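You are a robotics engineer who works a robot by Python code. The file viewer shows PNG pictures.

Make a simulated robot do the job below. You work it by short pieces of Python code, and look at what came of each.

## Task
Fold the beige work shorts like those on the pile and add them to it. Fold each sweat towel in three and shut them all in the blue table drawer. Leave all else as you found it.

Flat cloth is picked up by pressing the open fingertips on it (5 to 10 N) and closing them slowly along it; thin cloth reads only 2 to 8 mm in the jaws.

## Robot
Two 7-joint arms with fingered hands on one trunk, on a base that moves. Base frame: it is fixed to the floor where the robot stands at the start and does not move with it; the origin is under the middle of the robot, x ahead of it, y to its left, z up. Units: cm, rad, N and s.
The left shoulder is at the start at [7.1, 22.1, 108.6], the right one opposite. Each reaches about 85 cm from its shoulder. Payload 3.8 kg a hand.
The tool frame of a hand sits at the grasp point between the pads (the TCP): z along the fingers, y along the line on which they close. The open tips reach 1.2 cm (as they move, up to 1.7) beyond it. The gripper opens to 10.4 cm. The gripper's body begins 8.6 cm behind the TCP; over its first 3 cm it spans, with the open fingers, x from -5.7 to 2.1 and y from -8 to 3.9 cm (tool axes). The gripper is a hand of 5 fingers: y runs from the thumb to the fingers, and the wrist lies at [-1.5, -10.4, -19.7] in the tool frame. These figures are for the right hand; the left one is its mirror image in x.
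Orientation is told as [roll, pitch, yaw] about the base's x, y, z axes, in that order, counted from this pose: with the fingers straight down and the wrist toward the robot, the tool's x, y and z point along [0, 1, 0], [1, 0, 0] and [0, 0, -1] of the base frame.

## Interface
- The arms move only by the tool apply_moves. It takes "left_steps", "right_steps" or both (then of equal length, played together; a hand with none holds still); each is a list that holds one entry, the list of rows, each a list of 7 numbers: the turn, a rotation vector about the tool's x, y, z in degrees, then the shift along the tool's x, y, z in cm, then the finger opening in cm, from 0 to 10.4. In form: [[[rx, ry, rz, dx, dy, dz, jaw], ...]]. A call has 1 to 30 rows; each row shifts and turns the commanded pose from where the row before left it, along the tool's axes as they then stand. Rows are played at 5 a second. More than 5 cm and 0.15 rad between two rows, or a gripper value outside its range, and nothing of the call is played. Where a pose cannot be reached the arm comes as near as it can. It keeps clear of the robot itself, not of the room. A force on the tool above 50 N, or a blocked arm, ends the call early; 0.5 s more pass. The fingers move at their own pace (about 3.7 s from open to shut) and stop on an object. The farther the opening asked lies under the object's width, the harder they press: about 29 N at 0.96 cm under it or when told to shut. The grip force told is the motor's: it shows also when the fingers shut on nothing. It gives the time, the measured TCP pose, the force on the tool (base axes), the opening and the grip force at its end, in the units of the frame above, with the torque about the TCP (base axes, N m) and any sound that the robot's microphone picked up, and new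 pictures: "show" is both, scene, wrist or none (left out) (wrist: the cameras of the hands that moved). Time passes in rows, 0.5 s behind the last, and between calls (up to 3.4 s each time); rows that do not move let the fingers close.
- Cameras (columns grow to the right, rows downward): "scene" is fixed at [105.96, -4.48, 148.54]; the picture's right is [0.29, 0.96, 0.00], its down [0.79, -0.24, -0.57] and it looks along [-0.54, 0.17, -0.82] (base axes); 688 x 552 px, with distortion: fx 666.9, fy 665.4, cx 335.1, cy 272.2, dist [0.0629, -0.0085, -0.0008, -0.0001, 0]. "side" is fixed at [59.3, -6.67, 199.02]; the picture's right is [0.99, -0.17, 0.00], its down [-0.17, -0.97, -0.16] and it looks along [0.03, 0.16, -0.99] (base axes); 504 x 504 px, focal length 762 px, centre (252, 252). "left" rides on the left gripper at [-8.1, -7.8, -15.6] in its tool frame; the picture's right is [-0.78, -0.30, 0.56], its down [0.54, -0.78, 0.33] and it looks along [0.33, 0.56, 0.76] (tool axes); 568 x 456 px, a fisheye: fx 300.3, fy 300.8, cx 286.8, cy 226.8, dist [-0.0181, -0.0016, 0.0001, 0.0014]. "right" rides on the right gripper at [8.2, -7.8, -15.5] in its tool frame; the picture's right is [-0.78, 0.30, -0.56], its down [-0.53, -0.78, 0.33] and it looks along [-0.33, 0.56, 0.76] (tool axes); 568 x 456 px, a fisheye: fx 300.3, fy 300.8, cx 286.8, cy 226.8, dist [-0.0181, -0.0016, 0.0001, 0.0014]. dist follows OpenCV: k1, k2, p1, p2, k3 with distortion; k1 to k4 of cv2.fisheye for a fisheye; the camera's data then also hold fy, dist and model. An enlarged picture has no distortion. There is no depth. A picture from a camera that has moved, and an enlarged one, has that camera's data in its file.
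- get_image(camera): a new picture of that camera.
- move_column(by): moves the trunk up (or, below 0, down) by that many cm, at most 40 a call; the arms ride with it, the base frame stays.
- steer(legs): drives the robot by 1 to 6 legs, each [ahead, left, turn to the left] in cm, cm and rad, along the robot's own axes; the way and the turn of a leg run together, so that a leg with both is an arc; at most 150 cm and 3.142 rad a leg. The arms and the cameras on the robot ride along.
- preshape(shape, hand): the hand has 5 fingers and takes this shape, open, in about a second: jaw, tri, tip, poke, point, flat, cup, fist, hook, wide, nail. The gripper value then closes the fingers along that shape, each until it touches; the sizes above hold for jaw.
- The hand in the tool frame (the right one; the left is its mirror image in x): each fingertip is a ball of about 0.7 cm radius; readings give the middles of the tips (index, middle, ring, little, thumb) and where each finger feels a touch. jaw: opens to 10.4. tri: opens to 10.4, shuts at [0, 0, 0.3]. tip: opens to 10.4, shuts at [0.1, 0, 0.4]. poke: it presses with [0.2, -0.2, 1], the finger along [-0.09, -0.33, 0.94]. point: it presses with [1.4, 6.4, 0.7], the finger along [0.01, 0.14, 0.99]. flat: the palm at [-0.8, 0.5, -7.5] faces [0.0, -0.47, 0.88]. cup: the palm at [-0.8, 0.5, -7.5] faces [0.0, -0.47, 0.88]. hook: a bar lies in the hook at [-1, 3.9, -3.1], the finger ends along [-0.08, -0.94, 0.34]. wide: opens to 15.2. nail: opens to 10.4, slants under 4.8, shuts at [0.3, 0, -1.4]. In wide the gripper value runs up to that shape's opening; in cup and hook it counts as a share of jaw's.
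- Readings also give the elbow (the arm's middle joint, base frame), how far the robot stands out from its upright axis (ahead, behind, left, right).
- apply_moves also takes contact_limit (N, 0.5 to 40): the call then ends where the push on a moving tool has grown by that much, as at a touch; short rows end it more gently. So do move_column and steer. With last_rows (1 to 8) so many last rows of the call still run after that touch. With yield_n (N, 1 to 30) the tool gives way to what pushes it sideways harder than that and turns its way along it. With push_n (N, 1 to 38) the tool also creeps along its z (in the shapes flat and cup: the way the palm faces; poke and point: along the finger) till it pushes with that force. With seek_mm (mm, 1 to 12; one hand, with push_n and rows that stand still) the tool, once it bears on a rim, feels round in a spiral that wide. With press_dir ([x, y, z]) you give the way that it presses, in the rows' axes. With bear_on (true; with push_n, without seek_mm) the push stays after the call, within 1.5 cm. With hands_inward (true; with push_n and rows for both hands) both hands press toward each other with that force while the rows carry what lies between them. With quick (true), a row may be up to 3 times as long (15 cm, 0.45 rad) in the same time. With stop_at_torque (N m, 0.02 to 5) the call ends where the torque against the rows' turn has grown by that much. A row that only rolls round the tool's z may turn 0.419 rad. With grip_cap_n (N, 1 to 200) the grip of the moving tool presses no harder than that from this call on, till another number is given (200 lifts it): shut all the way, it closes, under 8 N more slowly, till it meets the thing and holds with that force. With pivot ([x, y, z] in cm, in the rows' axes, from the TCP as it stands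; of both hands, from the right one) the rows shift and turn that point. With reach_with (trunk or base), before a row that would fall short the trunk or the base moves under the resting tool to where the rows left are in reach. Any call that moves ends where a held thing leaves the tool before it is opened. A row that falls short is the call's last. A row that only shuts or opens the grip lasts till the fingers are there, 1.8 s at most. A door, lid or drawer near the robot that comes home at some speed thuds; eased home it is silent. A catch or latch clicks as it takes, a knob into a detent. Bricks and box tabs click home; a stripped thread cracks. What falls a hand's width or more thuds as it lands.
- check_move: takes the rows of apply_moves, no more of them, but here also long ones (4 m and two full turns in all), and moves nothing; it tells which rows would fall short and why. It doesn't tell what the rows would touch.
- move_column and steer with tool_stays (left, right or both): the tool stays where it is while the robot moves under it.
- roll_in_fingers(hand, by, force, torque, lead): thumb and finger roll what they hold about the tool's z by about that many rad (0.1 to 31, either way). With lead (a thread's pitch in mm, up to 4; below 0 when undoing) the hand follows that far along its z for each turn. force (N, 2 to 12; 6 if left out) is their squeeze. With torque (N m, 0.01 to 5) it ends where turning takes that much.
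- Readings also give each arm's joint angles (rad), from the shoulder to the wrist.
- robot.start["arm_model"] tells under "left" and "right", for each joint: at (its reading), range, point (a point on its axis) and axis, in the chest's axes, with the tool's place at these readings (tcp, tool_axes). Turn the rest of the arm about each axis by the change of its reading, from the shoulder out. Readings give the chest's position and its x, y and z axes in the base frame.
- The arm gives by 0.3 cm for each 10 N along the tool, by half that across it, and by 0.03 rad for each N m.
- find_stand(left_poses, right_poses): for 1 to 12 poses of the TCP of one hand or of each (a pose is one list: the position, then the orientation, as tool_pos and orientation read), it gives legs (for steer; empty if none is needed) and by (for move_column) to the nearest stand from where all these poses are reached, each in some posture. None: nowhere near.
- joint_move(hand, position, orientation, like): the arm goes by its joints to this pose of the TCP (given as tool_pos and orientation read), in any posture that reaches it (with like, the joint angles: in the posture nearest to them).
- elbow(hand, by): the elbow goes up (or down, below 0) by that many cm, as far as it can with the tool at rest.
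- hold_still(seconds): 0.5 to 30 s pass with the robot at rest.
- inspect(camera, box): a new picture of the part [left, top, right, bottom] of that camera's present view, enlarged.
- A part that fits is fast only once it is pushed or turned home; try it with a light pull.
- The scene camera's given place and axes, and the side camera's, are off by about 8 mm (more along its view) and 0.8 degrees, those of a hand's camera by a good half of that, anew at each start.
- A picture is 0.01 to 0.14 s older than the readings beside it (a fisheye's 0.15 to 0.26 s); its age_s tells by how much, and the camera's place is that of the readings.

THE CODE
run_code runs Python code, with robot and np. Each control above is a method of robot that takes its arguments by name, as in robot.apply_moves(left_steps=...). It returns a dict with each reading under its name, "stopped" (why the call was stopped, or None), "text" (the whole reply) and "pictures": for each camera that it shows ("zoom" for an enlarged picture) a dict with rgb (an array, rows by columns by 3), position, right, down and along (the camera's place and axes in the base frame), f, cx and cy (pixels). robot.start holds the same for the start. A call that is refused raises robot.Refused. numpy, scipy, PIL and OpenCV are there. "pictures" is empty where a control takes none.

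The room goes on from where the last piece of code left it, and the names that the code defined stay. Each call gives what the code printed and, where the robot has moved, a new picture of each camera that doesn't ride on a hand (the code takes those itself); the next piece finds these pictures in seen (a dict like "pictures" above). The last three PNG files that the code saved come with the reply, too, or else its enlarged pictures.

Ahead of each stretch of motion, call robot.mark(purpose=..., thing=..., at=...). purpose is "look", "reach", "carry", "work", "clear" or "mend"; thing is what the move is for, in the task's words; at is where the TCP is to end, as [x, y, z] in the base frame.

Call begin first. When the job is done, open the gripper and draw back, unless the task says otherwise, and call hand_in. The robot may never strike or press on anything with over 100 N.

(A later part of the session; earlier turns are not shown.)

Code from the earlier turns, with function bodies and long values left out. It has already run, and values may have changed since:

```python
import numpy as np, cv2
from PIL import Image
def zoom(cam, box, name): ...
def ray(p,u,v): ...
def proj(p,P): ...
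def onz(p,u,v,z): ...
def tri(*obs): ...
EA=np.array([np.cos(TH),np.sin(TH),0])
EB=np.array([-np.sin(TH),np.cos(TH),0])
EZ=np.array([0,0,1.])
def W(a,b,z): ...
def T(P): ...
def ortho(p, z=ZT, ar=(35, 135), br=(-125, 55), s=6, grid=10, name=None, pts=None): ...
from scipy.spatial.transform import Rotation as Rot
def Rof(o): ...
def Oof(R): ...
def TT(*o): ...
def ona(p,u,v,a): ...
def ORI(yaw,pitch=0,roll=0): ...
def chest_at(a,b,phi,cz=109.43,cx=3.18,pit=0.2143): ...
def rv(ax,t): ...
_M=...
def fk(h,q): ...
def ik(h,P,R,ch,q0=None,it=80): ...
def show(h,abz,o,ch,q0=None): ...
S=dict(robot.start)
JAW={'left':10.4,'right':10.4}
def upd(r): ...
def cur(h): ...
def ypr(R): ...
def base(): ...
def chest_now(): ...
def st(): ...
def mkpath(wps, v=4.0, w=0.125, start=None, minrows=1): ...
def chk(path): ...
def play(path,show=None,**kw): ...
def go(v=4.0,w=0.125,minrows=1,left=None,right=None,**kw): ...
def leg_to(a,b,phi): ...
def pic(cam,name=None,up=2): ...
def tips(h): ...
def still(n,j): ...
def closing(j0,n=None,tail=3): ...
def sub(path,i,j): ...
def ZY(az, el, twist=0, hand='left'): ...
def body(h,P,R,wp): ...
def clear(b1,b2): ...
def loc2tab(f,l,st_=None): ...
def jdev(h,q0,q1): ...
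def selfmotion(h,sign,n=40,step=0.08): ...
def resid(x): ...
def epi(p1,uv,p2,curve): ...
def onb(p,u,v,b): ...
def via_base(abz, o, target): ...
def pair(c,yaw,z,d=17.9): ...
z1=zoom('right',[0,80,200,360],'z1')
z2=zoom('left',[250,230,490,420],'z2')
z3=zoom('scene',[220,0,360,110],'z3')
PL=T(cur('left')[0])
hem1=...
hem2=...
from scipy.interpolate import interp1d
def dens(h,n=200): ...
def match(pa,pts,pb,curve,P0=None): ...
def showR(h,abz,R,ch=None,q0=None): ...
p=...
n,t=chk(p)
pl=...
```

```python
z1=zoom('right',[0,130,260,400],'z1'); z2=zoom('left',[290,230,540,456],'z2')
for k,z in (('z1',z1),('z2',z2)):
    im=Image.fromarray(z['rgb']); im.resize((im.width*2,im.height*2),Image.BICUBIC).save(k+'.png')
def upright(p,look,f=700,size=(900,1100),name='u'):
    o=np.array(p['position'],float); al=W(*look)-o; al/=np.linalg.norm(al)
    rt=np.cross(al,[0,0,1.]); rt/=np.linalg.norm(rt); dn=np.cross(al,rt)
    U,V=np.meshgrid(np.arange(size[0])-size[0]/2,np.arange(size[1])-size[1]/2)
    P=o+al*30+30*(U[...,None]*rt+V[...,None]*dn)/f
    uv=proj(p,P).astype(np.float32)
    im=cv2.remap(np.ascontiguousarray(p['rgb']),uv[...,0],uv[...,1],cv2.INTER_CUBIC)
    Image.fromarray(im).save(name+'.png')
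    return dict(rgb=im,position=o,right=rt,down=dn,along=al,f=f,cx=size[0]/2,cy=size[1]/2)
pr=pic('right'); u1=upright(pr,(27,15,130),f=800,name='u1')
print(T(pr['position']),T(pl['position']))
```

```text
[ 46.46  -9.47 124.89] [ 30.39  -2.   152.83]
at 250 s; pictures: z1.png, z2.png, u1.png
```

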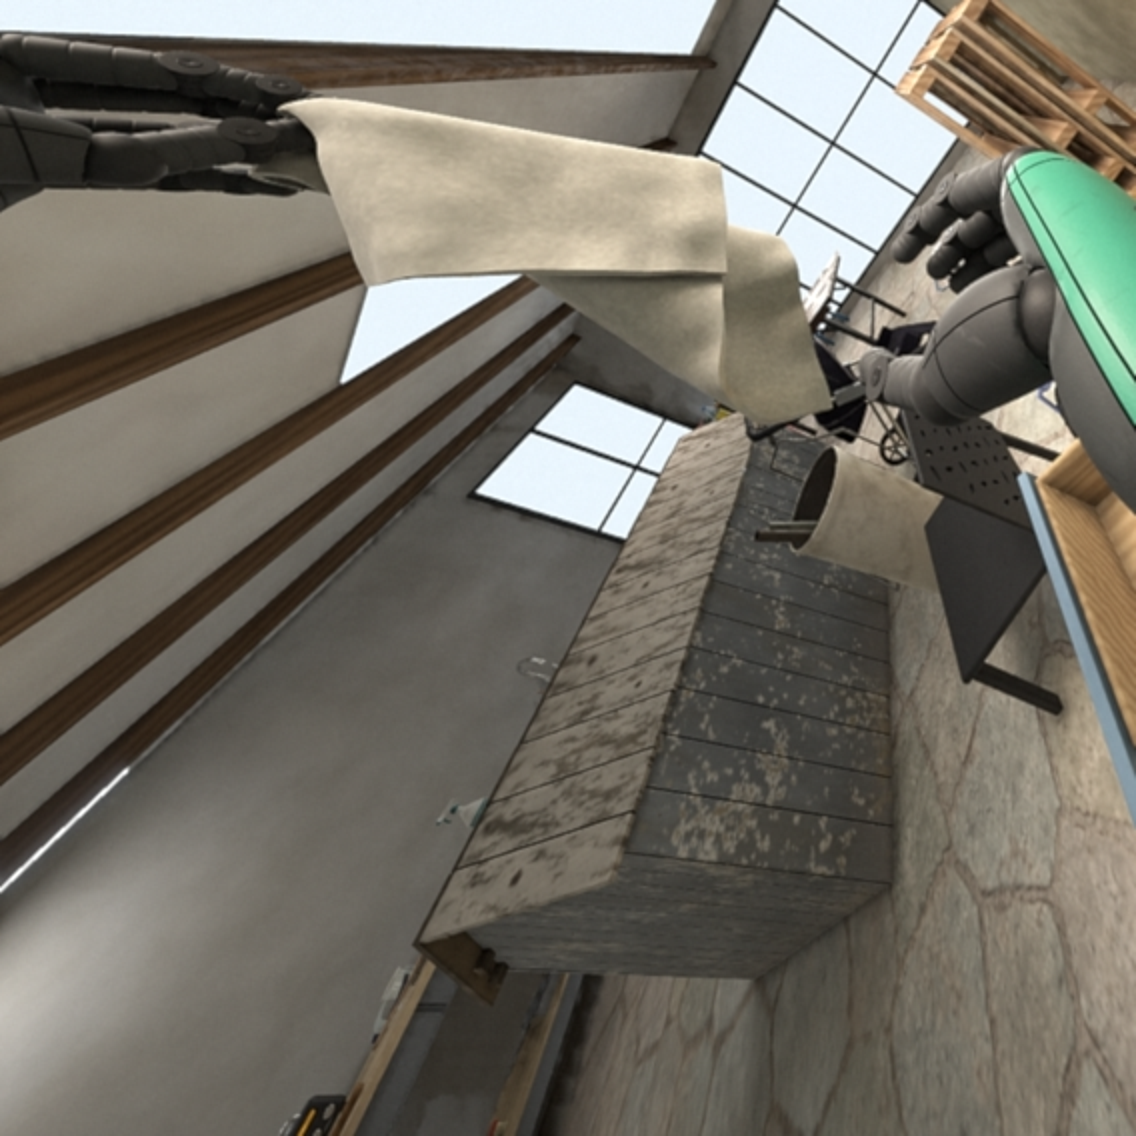

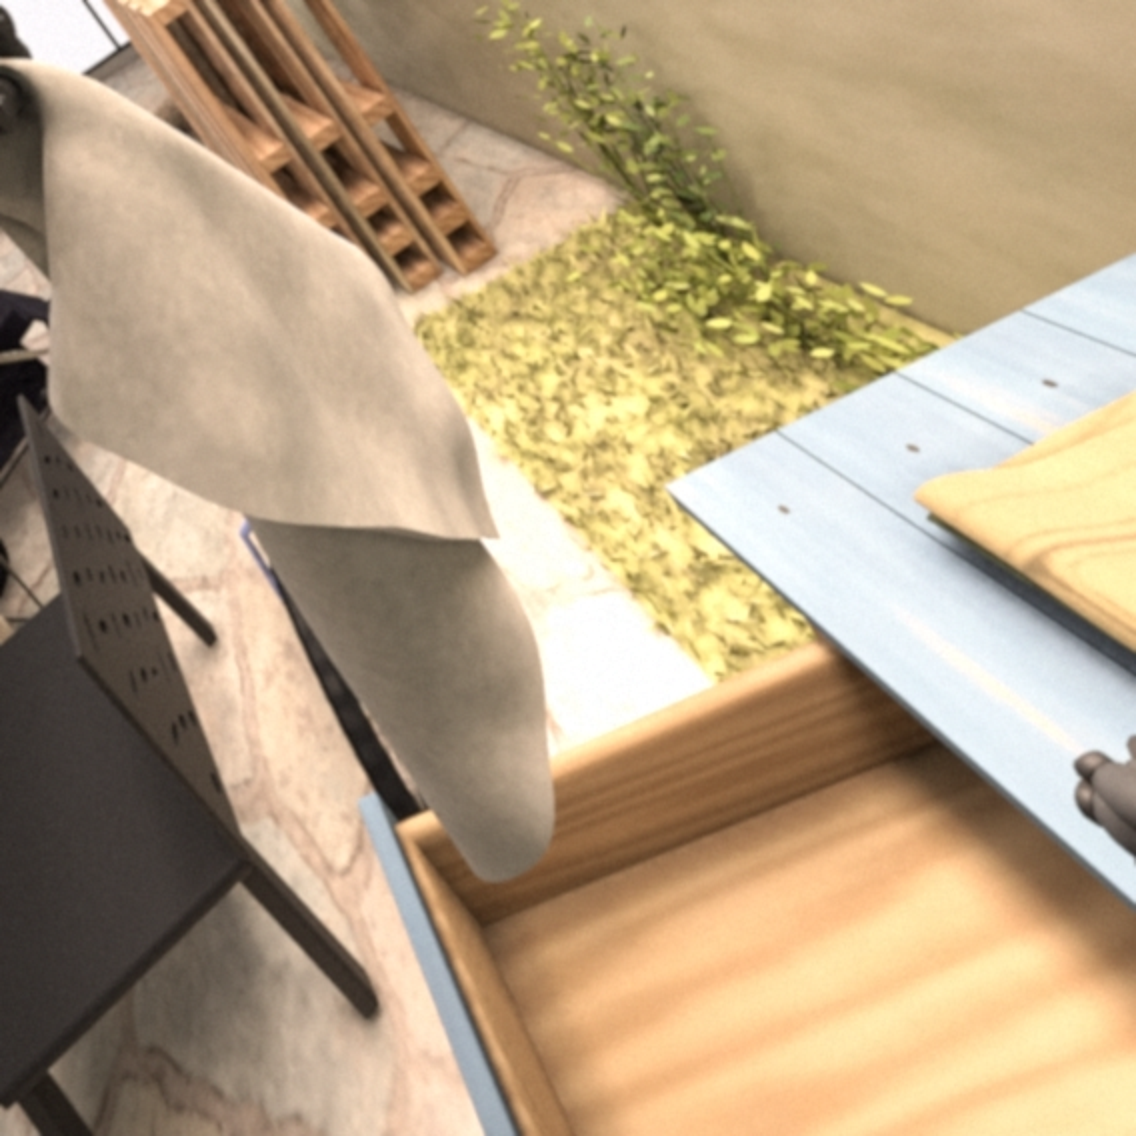

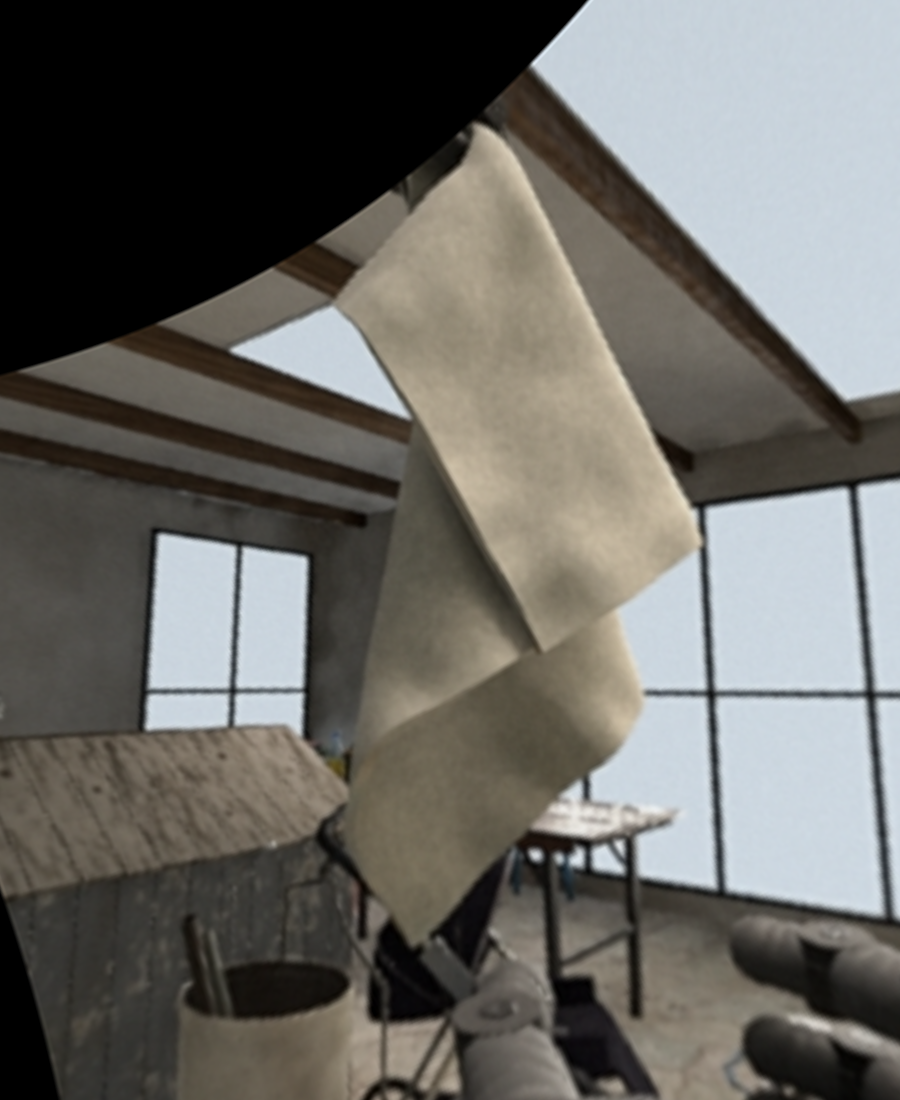

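```python
PL=T(cur('left')[0])
NR,e1=TT((z1,725/2,274/2),(z2,497/2,538/2)); print('near right corner',NR,e1,np.linalg.norm(NR-PL))
for q in [(355,245),(365,255),(385,280)]:
    FE,e=TT((z1,722/2,163/2),(z2,q[0]/2,q[1]/2)); print('fold end',FE,e,np.linalg.norm(FE-PL),np.linalg.norm(FE-NR))
print('cone',TT((z1,370/2,283/2),(z2,52/2,412/2)))
print('edge'); match(z1,np.array([(724,190),(725,220),(725,250)])/2,z2,np.array([(340,235),(365,255),(400,310),(465,415),(482,480),(497,538)])/2,PL)
print('ridge'); match(z1,np.array([(400,108),(500,128),(600,146),(660,155),(700,158)])/2,z2,np.array([(40,65),(120,92),(200,150),(280,200),(350,243),(365,255)])/2,PL)
print('hem'); match(z1,np.array([(450,274),(550,272),(620,272),(680,273)])/2,z2,np.array([(52,412),(100,445),(180,488),(250,516),(320,526),(390,526),(440,534),(497,538)])/2,PL)
```

```text
near right corner [ 31.31  14.06 125.74] [0.25, 0.25] 23.008689662820878
fold end [ 34.26  22.41 130.2 ] [0.23, 0.23] 20.659830589818505 9.91547275726175
fold end [ 34.38  21.85 130.07] [0.32, 0.32] 20.656672045612776 9.42644683854951
fold end [ 34.52  20.7  129.78] [0.6, 0.6] 20.678537182305718 8.409238966755556
cone (array([ 22.83,  11.9 , 140.37]), [0.4, 0.4])
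edge
[724. 190.] [([395.0, 302.0], [33.7, 20.0, 128.9], 21.0)]
[725. 220.] [([445.0, 383.0], [33.1, 17.3, 127.6], 21.6)]
[725. 250.] [([476.0, 458.0], [32.2, 15.4, 126.6], 22.3)]
ridge
[400. 108.] [([105.0, 87.0], [29.3, 17.7, 145.5], 4.5), ([109.0, 88.0], [29.4, 17.6, 145.4], 4.5), ([114.0, 90.0], [29.5, 17.4, 145.3], 4.6), ([118.0, 91.0], [29.6, 17.3, 145.2], 4.7)]
[500. 128.] [([49.0, 68.0], [26.9, 25.2, 145.2], 9.6), ([56.0, 70.0], [27.2, 24.8, 145.0], 9.3), ([63.0, 73.0], [27.4, 24.4, 144.8], 9.1), ([71.0, 75.0], [27.7, 24.0, 144.6], 8.8), ([76.0, 77.0], [27.8, 23.8, 144.4], 8.7), ([83.0, 80.0], [28.1, 23.4, 144.2], 8.5), ([89.0, 81.0], [28.2, 23.1, 144.1], 8.4), ([94.0, 83.0], [28.4, 22.9, 143.9], 8.3), ([98.0, 84.0], [28.5, 22.7, 143.8], 8.3), ([121.0, 93.0], [29.2, 21.6, 143.2], 8.0), ([127.0, 97.0], [29.3, 21.3, 143.0], 8.0), ([132.0, 101.0], [29.4, 21.1, 142.9], 8.0), ([136.0, 104.0], [29.5, 20.9, 142.8], 8.0)]
[600. 146.] [([40.0, 65.0], [25.0, 35.0, 142.9], 19.6), ([155.0, 117.0], [29.6, 25.8, 139.3], 13.6), ([164.0, 124.0], [29.8, 25.2, 139.0], 13.4), ([172.0, 130.0], [30.0, 24.7, 138.8], 13.3), ([180.0, 135.0], [30.2, 24.2, 138.6], 13.2), ([186.0, 140.0], [30.4, 23.9, 138.4], 13.1), ([192.0, 144.0], [30.5, 23.5, 138.3], 13.1)]
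[660. 155.] [([40.0, 65.0], [23.6, 43.8, 140.4], 28.8), ([183.0, 137.0], [30.2, 28.5, 136.0], 17.8), ([197.0, 148.0], [30.6, 27.4, 135.6], 17.4), ([201.0, 151.0], [30.7, 27.1, 135.5], 17.3), ([204.0, 153.0], [30.8, 26.9, 135.5], 17.3), ([208.0, 155.0], [30.8, 26.7, 135.4], 17.2), ([211.0, 157.0], [31.0, 26.4, 135.3], 17.1), ([214.0, 159.0], [31.0, 26.2, 135.3], 17.1), ([219.0, 162.0], [31.2, 25.9, 135.2], 17.0), ([222.0, 164.0], [31.2, 25.7, 135.1], 16.9)]
[700. 158.] [([40.0, 65.0], [22.4, 52.3, 138.2], 37.7), ([200.0, 150.0], [30.7, 30.7, 133.5], 21.2), ([203.0, 152.0], [30.8, 30.5, 133.5], 21.0)]
hem
[450. 274.] [([365.0, 526.0], [28.5, 9.2, 135.7], 14.3)]
[550. 272.] [([438.0, 534.0], [29.7, 10.4, 132.7], 16.8)]
[620. 272.] [([478.0, 537.0], [30.6, 11.5, 130.2], 19.0)]
[680. 273.] [([497.0, 538.0], [31.1, 12.7, 127.8], 21.1)]
at 250 s; pictures: none, as the robot has not moved
```

```python
FE=np.array([34.2,22.4,130.2]); 
d=(FE-PL)/np.linalg.norm(FE-PL); f=NR-FE; f-=d*(f@d); f/=np.linalg.norm(f)
def Rtab(x,y,z): return np.array([EA,EB,EZ]).T@np.c_[x,y,z]
def planB(PLn,dyaw,back=7):
    Rz=Rot.from_euler('z',np.radians(dyaw)).as_matrix()
    z=Rz@f; x=-Rz@d; y=np.cross(z,x)
    G=np.array(PLn)+Rz@(FE-PL-3.7*d+1.8*f)
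    return G,G-back*z,Rtab(x,y,z)
for dy in(-55,-68,-80):
    PLn=(22,4,140); G,Gp,RG=planB(PLn,dy); print(dy,G.round(1),ypr(RG))
    showR('left',PLn,ORI(78+dy,48,0),q0=S['left_joint angles']); showR('right',tuple(Gp.round(1)),RG,q0=S['right_joint angles']); showR('right',tuple(G.round(1)),RG,q0=S['right_joint angles'])
print(_M['left'][5],_M['right'][5])
```

```text
-55 [ 28.6   1.  124.6] [ 98.5 -14.3  63.1]
left (22, 4, 140) err 0.02 [ 1.37  0.51 -0.4   1.76  1.5  -1.13 -0.04] elbow [-12. -14. 117.] wrist [  1.  -3. 145.] ext 44.2
right (np.float64(34.6), np.float64(2.7), np.float64(127.6)) err 0.02 [ 1.13  0.64 -0.31  1.71  1.62 -1.54  1.12] elbow [ 61. -23. 113.] wrist [ 54.  -3. 138.] ext 45.3
right (np.float64(28.6), np.float64(1.0), np.float64(124.6)) err 0.02 [ 1.03  0.55 -0.34  1.87  1.49 -1.48  1.23] elbow [ 59. -23. 110.] wrist [ 48.  -4. 135.] ext 41.6
-68 [ 27.7  -0.4 124.6] [ 85.5 -14.3  63.1]
left (22, 4, 140) err 0.00 [ 1.4   0.44 -0.38  1.56  1.76 -1.22 -0.31] elbow [-10. -13. 118.] wrist [  0.   2. 145.] ext 48.2
right (np.float64(34.0), np.float64(-0.1), np.float64(127.6)) err 0.00 [ 0.99  0.62 -0.17  2.    1.4  -1.57  1.42] elbow [ 61. -24. 110.] wrist [ 52. -10. 138.] ext 38.5
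right (np.float64(27.7), np.float64(-0.4), np.float64(124.6)) err 0.00 [ 0.93  0.47 -0.25  2.1   1.21 -1.56  1.5 ] elbow [ 57. -23. 107.] wrist [ 45. -10. 135.] ext 36.2
-80 [ 26.7  -1.5 124.6] [ 73.5 -14.3  63.1]
left (22, 4, 140) err 0.00 [ 1.46  0.36 -0.37  1.34  1.93 -1.37 -0.52] elbow [ -8. -12. 119.] wrist [  0.   6. 145.] ext 52.2
right (np.float64(32.9), np.float64(-2.5), np.float64(127.6)) err 0.00 [ 0.94  0.5  -0.1   2.23  1.15 -1.74  1.67] elbow [ 58. -23. 107.] wrist [ 48. -16. 138.] ext 32.7
right (np.float64(26.7), np.float64(-1.5), np.float64(124.6)) err 0.00 [ 0.88  0.33 -0.24  2.26  0.91 -1.73  1.69] elbow [ 53. -22. 105.] wrist [ 42. -15. 135.] ext 31.9
[[-1.15192  2.96706]
 [-0.40143  2.56563]
 [-2.56563  2.56563]
 [ 0.03491  2.51327]
 [-2.86234  2.86234]
 [-2.00713  2.00713]
 [-3.00197  3.00197]] [[-1.15192  2.96706]
 [-0.40143  2.56563]
 [-2.56563  2.56563]
 [ 0.03491  2.51327]
 [-2.86234  2.86234]
 [-2.00713  2.00713]
 [-3.00197  3.00197]]
at 250 s; pictures: none, as the robot has not moved
```

```python
dy=-60; PLn=(22,4,140); G,Gp,RG=planB(PLn,dy,back=8.5)
Rm=Rot.from_matrix([cur('right')[1],RG]).mean().as_matrix()
p=mkpath({'left':[((24,10,144),(48,48,0),0),(PLn,(78+dy,48,0),0)],'right':[((42,4,124),Rm,5),(tuple(Gp),RG,5.5)]},v=1.5,w=0.07)
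n,t=chk(p); print(n,t[:60],G,Gp)
if t.startswith('every'):
    robot.mark(purpose='mend',thing='white sweat towel',at=W(*Gp).tolist())
    r=play(p); upd(robot.hold_still(seconds=1)); st(); pr=pic('right','right'); pl=pic('left','left')
```

```text
15 every row is in reach
left fingertips at the last pose, as n [ 28.28607261   0.44967901 124.57797668] [ 35.79385114   1.85923036 128.30576778]
t 254.5 stopped None base [ 20.48 -45.11   1.49] chest [ 20.58 -46.03 122.04] travel [-29.2, 16.4]
  left [ 22.01   3.98 140.01] [17.8 47.8  0. ] gap 0.27 gf 28.6 F [ 0.3   0.53 -0.6 ] elb [-10. -13. 117.] q [ 1.35  0.42 -0.33  1.68  1.55 -1.22 -0.15]
  right [ 35.75   1.82 128.32] [ 93.4 -14.2  63. ] gap 5.62 gf 0.0 F [ 0.3   1.38 -0.2 ] elb [ 62. -24. 112.] q [ 1.09  0.65 -0.23  1.79  1.56 -1.56  1.22]
at 255 s; pictures: scene, side, right.png, left.png
```

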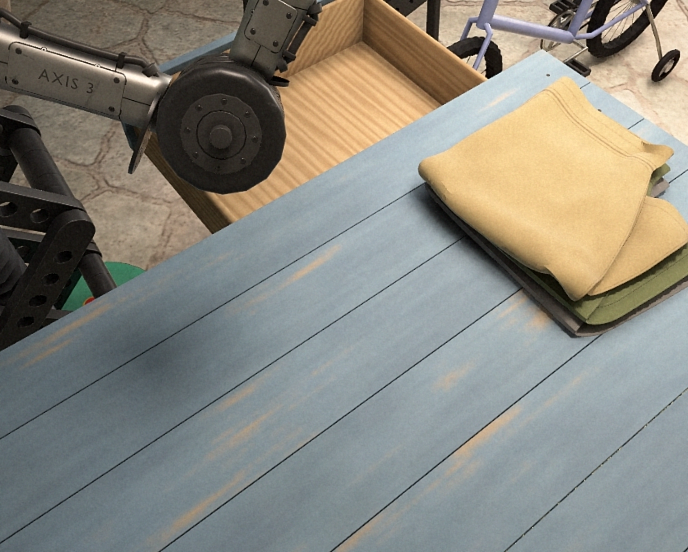

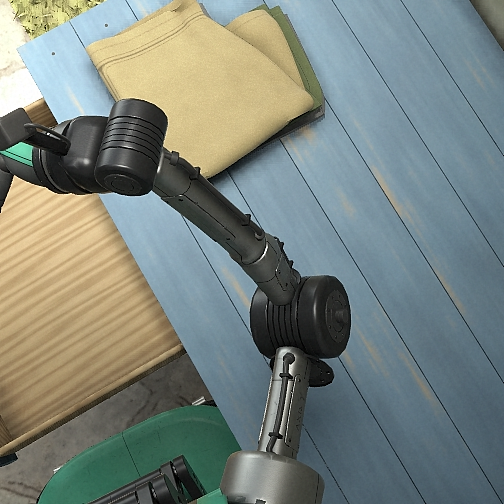

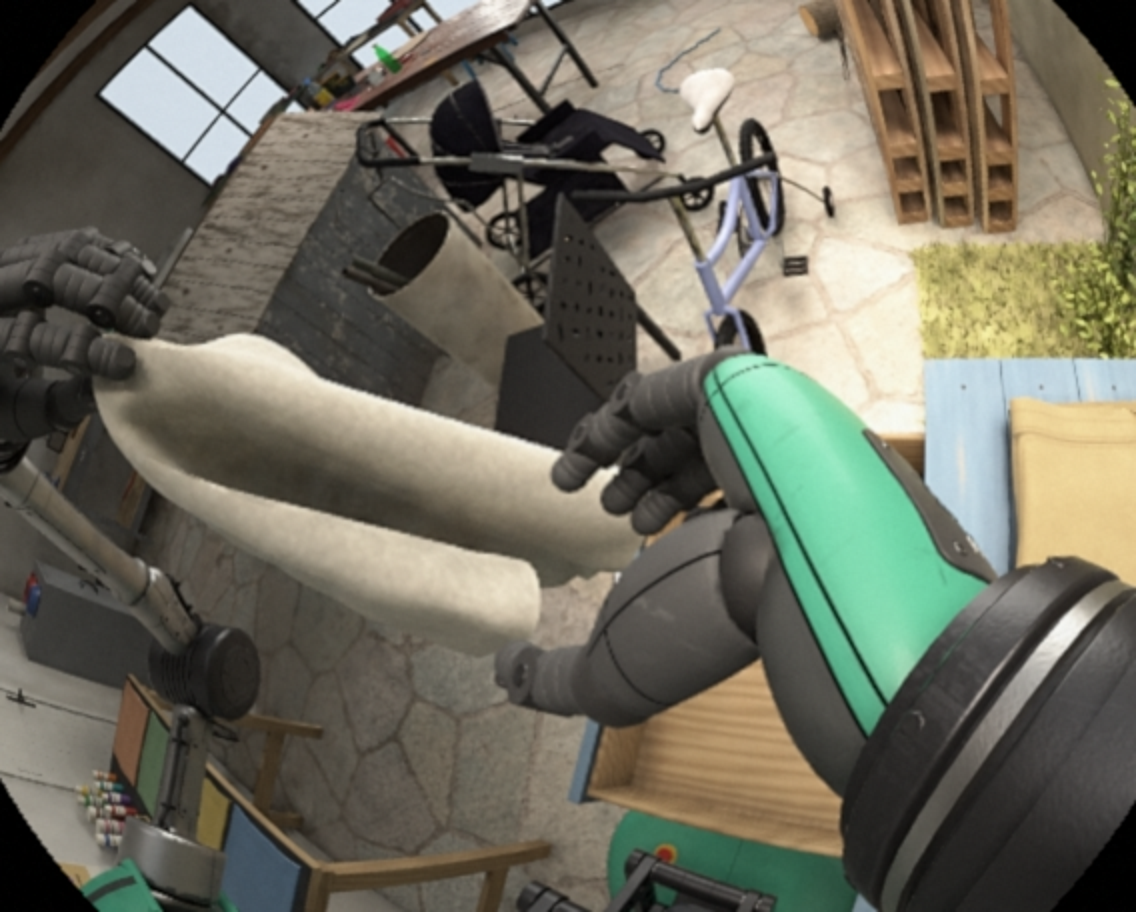

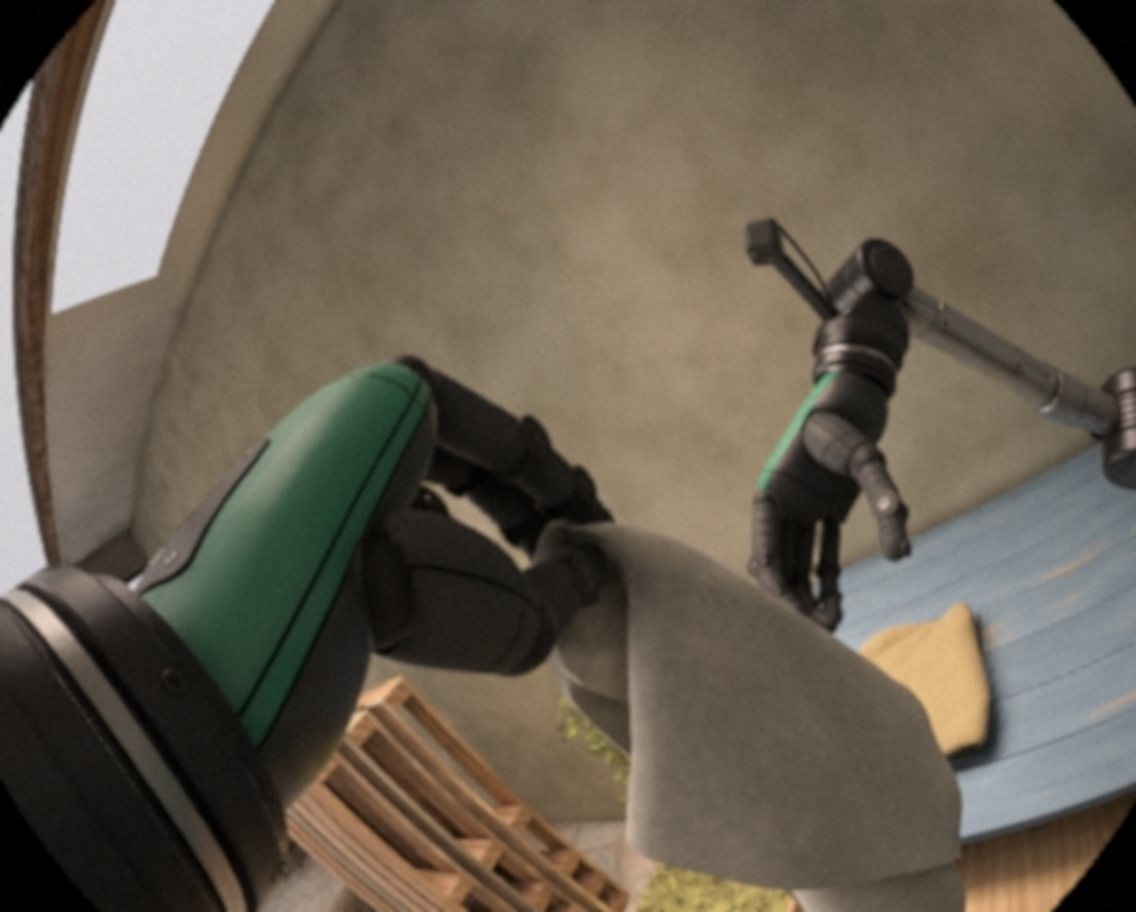

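```python
z3=zoom('right',[120,200,360,380],'z3'); z4=zoom('left',[330,230,540,456],'z4')
for k,z in (('z3',z3),('z4',z4)):
    im=Image.fromarray(z['rgb']); im.resize((im.width*2,im.height*2),Image.BICUBIC).save(k+'.png')
PR,RR=cur('right')
def intool(abz,h='right'):
    P,R=cur(h); return (R.T@(W(*abz)-P)).round(2)
for u,v in [((535,572),(912,688)),((540,600),(925,715)),((530,562),(905,680))]:
    X,e=TT((pr,u[0]/2,u[1]/2),(pl,v[0]/2,v[1]/2)); print(X,e,intool(X))
Rz=Rot.from_euler('z',np.radians(dy)).as_matrix()
for nm,X in (('FE',FE),('NR',NR)):
    Y=np.array(PLn)+Rz@(X-PL); print(nm,Y.round(1),intool(Y),proj(pr,W(*Y))*2,proj(pl,W(*Y))*2)
```

```text
[ 30.78   1.01 123.  ] [1.23, 1.23] [-2.44  0.81  6.86]
[ 30.07   0.42 121.31] [0.87, 0.87] [-3.68  0.7   8.33]
[ 30.9    1.25 123.65] [1.29, 1.29] [-1.88  0.88  6.43]
FE [ 31.6   0.  122.2] [-3.72  0.03  6.66] [555.32763043 628.6298988 ] [912.04053186 685.80119153]
NR [ 22.9  -1.6 117.7] [-3.850e+00  1.000e-02  1.655e+01] [465.42362823 644.63088876] [956.50509938 860.79903476]
at 259 s; pictures: z3.png, z4.png
```

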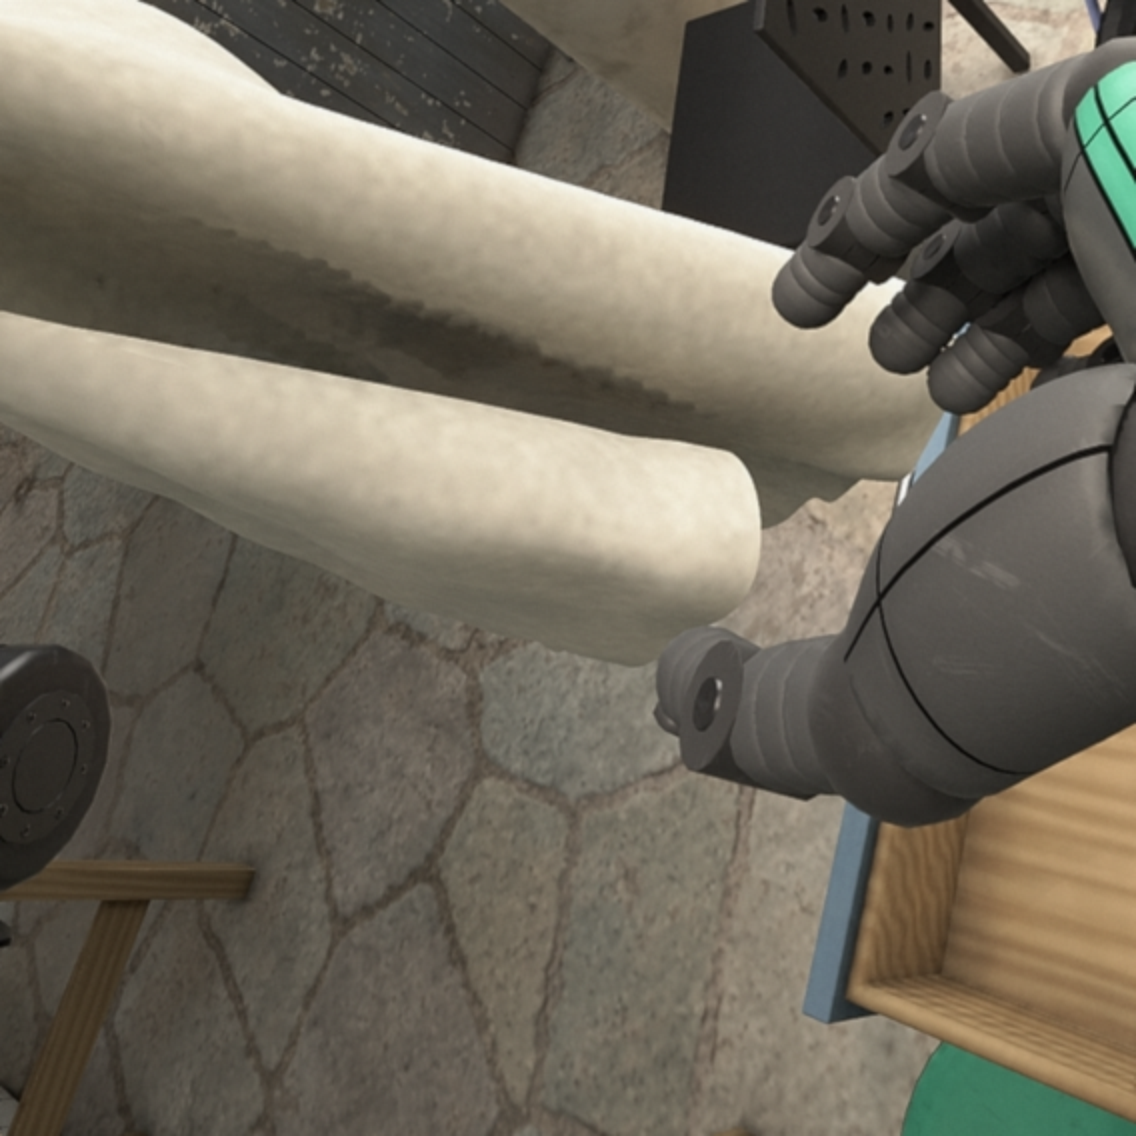

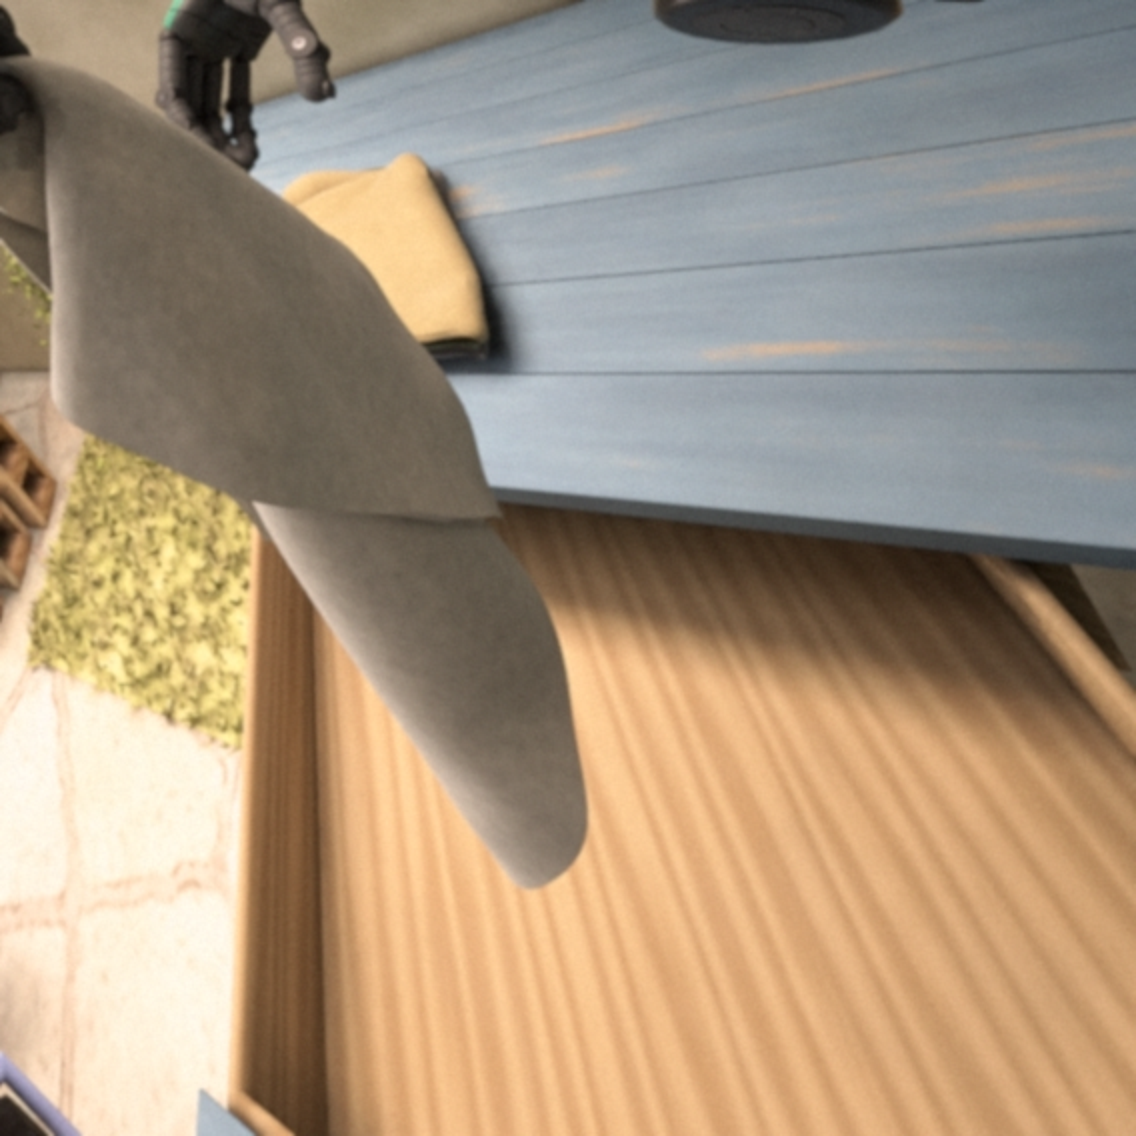

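```python
tp=tips('right')
for t_ in tp: print(intool(t_),(proj(pr,W(*t_))*2).round(),(proj(pl,W(*t_))*2).round(),(proj(z3,W(*t_))*2).round(),(proj(z4,W(*t_))*2).round())
def at_toolz(p,u,v,zt,h='right'):
    P,R=cur(h); o,dv=ray(p,u,v); o=R.T@(o-P); dv=R.T@dv; return (o+dv*(zt-o[2])/dv[2]).round(2)
for zt in (6,7,8):
    print(zt,[at_toolz(z3,u/2,v/2,zt) for u,v in [(735,452),(760,540),(735,610),(500,415),(480,570)]],[at_toolz(z4,u/2,v/2,zt) for u,v in [(345,243),(365,265),(260,185)]])
```

```text
[0.71 3.43 0.32] [583. 467.] [792. 601.] [833. 277.] [202. 135.]
[-1.63  3.79  0.46] [633. 494.] [813. 617.] [930. 330.] [226. 152.]
[-2.81  3.5   0.03] [662. 513.] [827. 614.] [988. 368.] [241. 149.]
[-4.29  3.71 -1.21] [714. 519.] [834. 605.] [1093.  382.] [248. 141.]
[-0.06 -3.53  0.42] [533. 663.] [896. 535.] [734. 675.] [315.  75.]
6 [array([-1.19,  2.17,  6.  ]), array([-2.46,  0.72,  6.  ]), array([-2.46, -0.85,  6.  ]), array([3.71, 0.31, 6.  ]), array([ 2.71, -2.43,  6.  ])] [array([-4.99,  1.14,  6.  ]), array([-8.24,  2.17,  6.  ]), array([ 3.19, -0.31,  6.  ])]
7 [array([-1.62,  2.64,  7.  ]), array([-2.96,  1.12,  7.  ]), array([-2.95, -0.52,  7.  ]), array([3.5 , 0.69, 7.  ]), array([ 2.45, -2.18,  7.  ])] [array([-2.61,  0.02,  7.  ]), array([-5.6 ,  0.98,  7.  ]), array([ 4.92, -1.31,  7.  ])]
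8 [array([-2.06,  3.11,  8.  ]), array([-3.45,  1.53,  8.  ]), array([-3.45, -0.19,  8.  ]), array([3.29, 1.07, 8.  ]), array([ 2.2 , -1.93,  8.  ])] [array([-0.23, -1.09,  8.  ]), array([-2.96, -0.22,  8.  ]), array([ 6.64, -2.31,  8.  ])]
at 259 s; pictures: none, as the robot has not moved
```

```python
robot.mark(purpose='mend',thing='white sweat towel',at=(PR+RR@np.array([0,0.2,9.2])).tolist())
rows=[[0,0,0,0,0.2/7,dz,5.6] for dz in (1.2,1.7,1.7,1.6,1.3,1.0,0.7)]
r=upd(robot.apply_moves(right_steps=[rows])); JAW['right']=5.6; st()
z3=zoom('right',[170,200,360,380],'z3'); z4=zoom('left',[370,260,520,430],'z4')
```

```text
t 260.7 stopped None base [ 20.48 -45.11   1.49] chest [ 20.58 -46.03 122.04] travel [-29.2, 16.4]
  left [ 22.     3.97 140.  ] [17.8 47.8  0. ] gap 0.27 gf 29.1 F [ 0.36  0.4  -0.7 ] elb [-10. -13. 117.] q [ 1.35  0.42 -0.33  1.68  1.55 -1.22 -0.15]
  right [ 27.6    0.51 124.23] [ 93.3 -14.2  63. ] gap 5.64 gf 0.1 F [ 0.04  1.26 -0.2 ] elb [ 60. -23. 109.] q [ 1.    0.57 -0.35  1.97  1.41 -1.44  1.36]
at 261 s; pictures: scene, side, z3.png, z4.png
```

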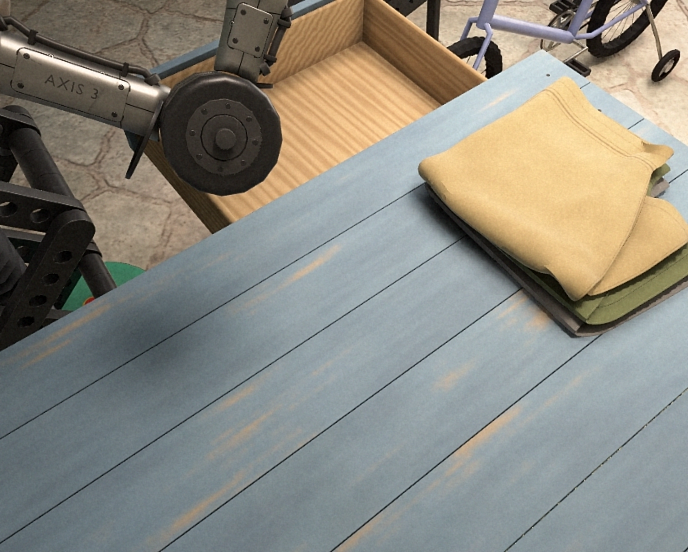

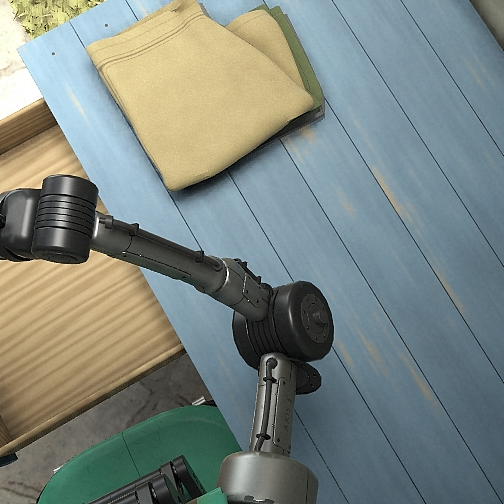

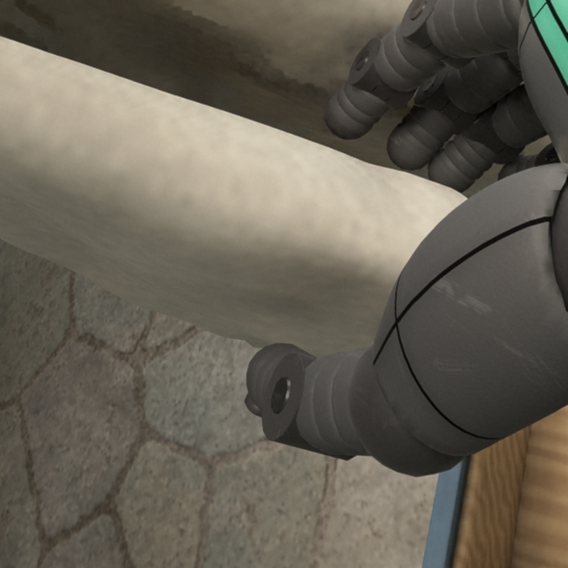

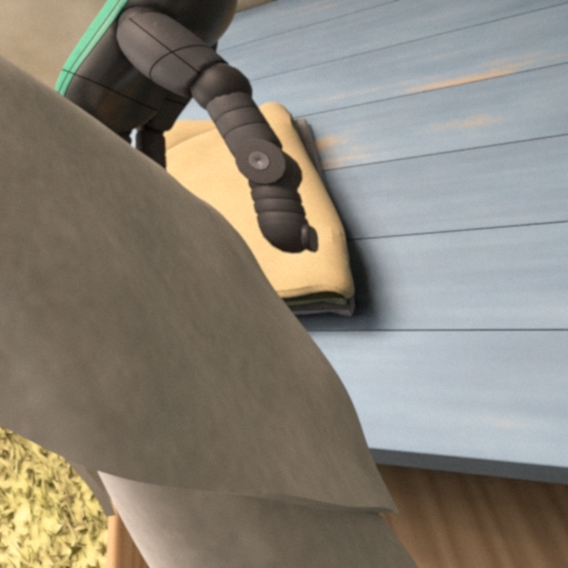

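```python
rows=[[0,0,0,0,0,0.1 if i<3 else 0,j] for i,j in enumerate(np.linspace(5.6,0,11)[1:])]+still(3,0)
r=upd(robot.apply_moves(right_steps=[np.array(rows).round(3).tolist()],grip_cap_n=14)); JAW['right']=0; st()
print(S['right_fingertips'],S.get('right_touch'))
pr=pic('right','right'); z3=zoom('right',[200,220,340,360],'z3'); z4=zoom('left',[370,260,520,430],'z4')
```

```text
t 265.3 stopped None base [ 20.48 -45.11   1.49] chest [ 20.58 -46.04 122.04] travel [-29.2, 16.4]
  left [ 22.01   3.97 140.  ] [17.8 47.8  0.1] gap 0.27 gf 28.8 F [ 0.04  0.41 -0.8 ] elb [-10. -13. 117.] q [ 1.35  0.42 -0.33  1.68  1.55 -1.22 -0.15]
  right [ 27.34   0.48 124.13] [ 93.4 -14.2  63. ] gap 1.05 gf 14.3 F [ 0.25  0.97 -0.3 ] elb [ 60. -23. 109.] q [ 1.    0.57 -0.36  1.97  1.4  -1.44  1.36]
[[0.42, 1.23, 0.44], [-1.14, 1.02, 0.28], [-2.8, 0.71, -0.04], [-4.32, 0.96, -1.16], [0.2, -0.6, 0.07]] None
at 265 s; pictures: scene, side, right.png, z3.png, z4.png
```

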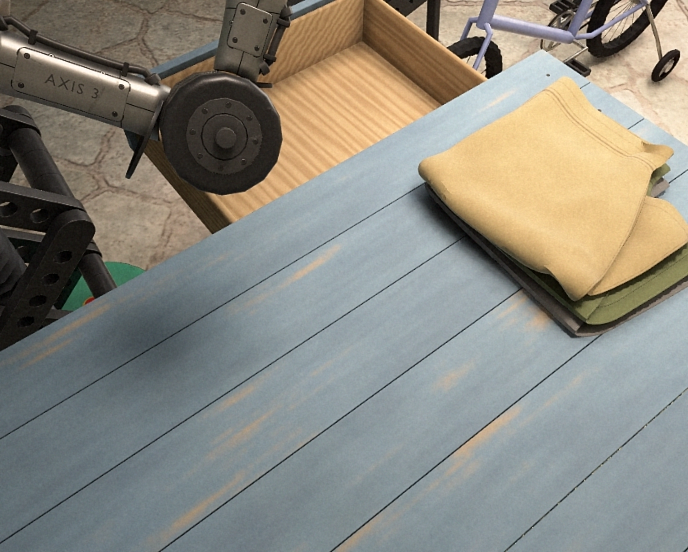

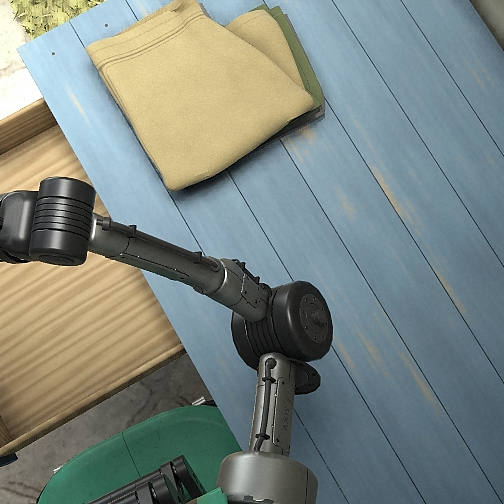

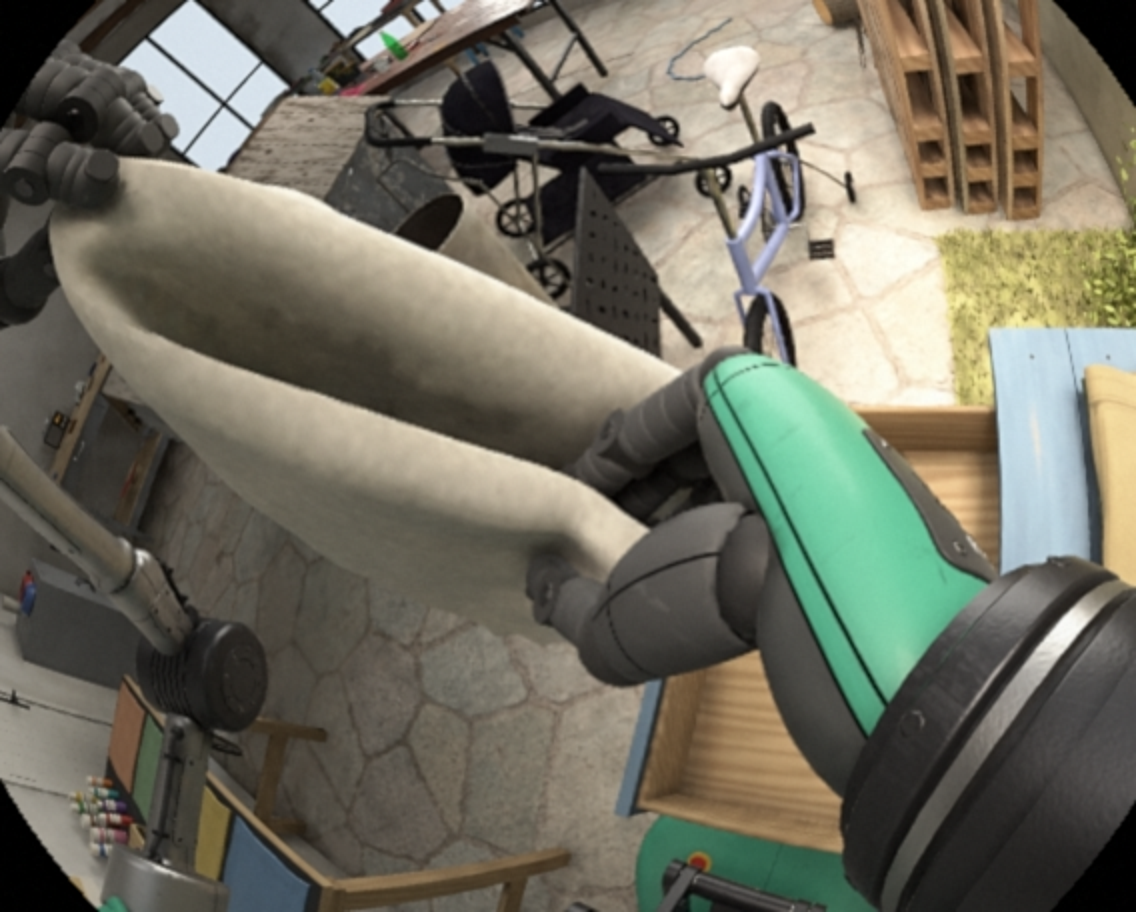

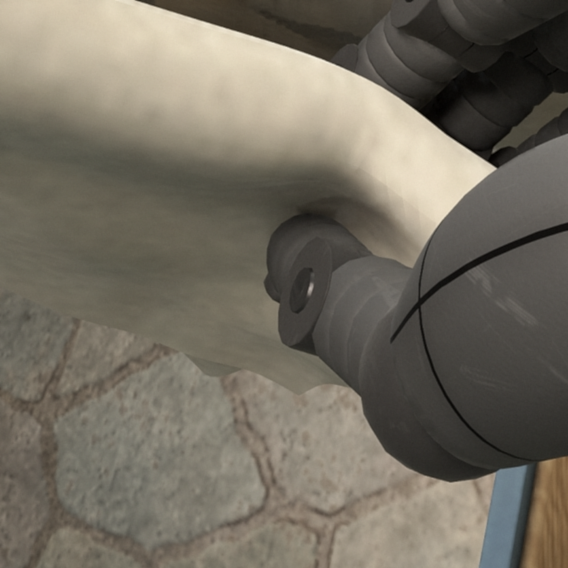

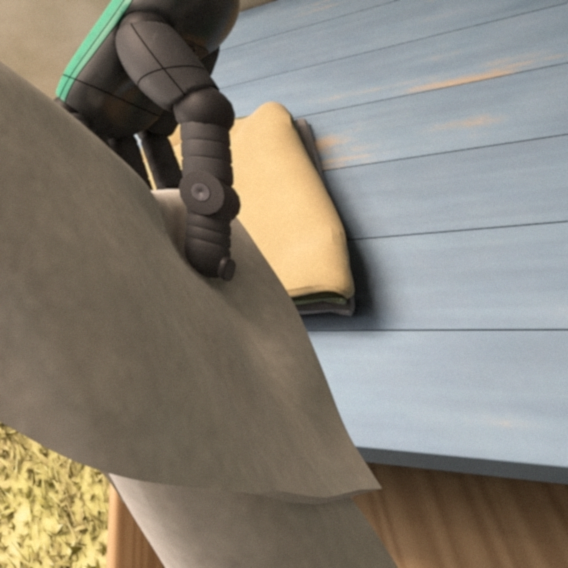

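```python
from scipy.spatial.transform import Slerp
def twohand(Lf,oL,Rf,oR,n=5,dist=None):
    PL_,RL=cur('left'); PR_,RR_=cur('right'); L0=T(PL_); R0_=T(PR_)
    Lf=np.array(Lf,float);Rf=np.array(Rf,float)
    v0=R0_-L0; v1=Rf-Lf; d0=np.linalg.norm(v0); d1=np.linalg.norm(v1)
    oL=oL if np.ndim(oL)==2 else ORI(*oL); oR=oR if np.ndim(oR)==2 else ORI(*oR)
    sl=Slerp([0,1],Rot.from_matrix([RL,oL])); sr=Slerp([0,1],Rot.from_matrix([RR_,oR]))
    wl=[];wr=[]
    for s in np.linspace(0,1,n+1)[1:]:
        c=(L0+R0_)/2*(1-s)+(Lf+Rf)/2*s; v=v0/d0*(1-s)+v1/d1*s; v/=np.linalg.norm(v)
        dd=d0*(1-s)+d1*s-0.6*np.sin(np.pi*s)
        wl.append((tuple(c-v*dd/2),sl(s).as_matrix(),0)); wr.append((tuple(c+v*dd/2),sr(s).as_matrix(),0))
    return {'left':wl,'right':wr}
wp=twohand((21.2,13,116),(76,20,-3),(38.2,13,114.3),(92,14,0))
p=mkpath(wp,v=1.7,w=0.08); n,t=chk(p); print(n,t[:200])
if t.startswith('every'):
    robot.mark(purpose='carry',thing='white sweat towel',at=W(38.2,13,102.3).tolist())
    r=play(p); st()
    if S['right_finger_gap']>0.6:
        r=upd(robot.move_column(by=-12)); st()
    pr=pic('right','right'); pl=pic('left','left')
```

```text
16 every row is in reach
left fingertips at the last pose, as now bent (base frame): [[16.2, 21.2, 116.1], [14.3, 20.7, 115.9], [12.6, 19.6, 116.0], [11.1, 19.3, 117.1], [15.7, 19.7, 116.2]]
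right finger
t 268.9 stopped None base [ 20.48 -45.11   1.49] chest [ 20.6  -46.01 122.1 ] travel [-29.2, 16.4]
  left [ 21.28  13.06 115.99] [76.1 19.8 -3.3] gap 0.19 gf 29.1 F [ 0.65  0.61 -0.8 ] elb [-10. -14. 113.] q [ 1.22  0.46 -0.81  1.85  0.56 -1.48  0.79]
  right [ 38.19  13.05 114.29] [91.8 14.1 -0.2] gap 0.57 gf 14.0 F [0.35 0.08 0.1 ] elb [ 61. -22. 114.] q [ 1.26  0.65 -0.83  1.81  0.71 -1.47  0.72]
at 270 s; pictures: scene, side, right.png, left.png
```

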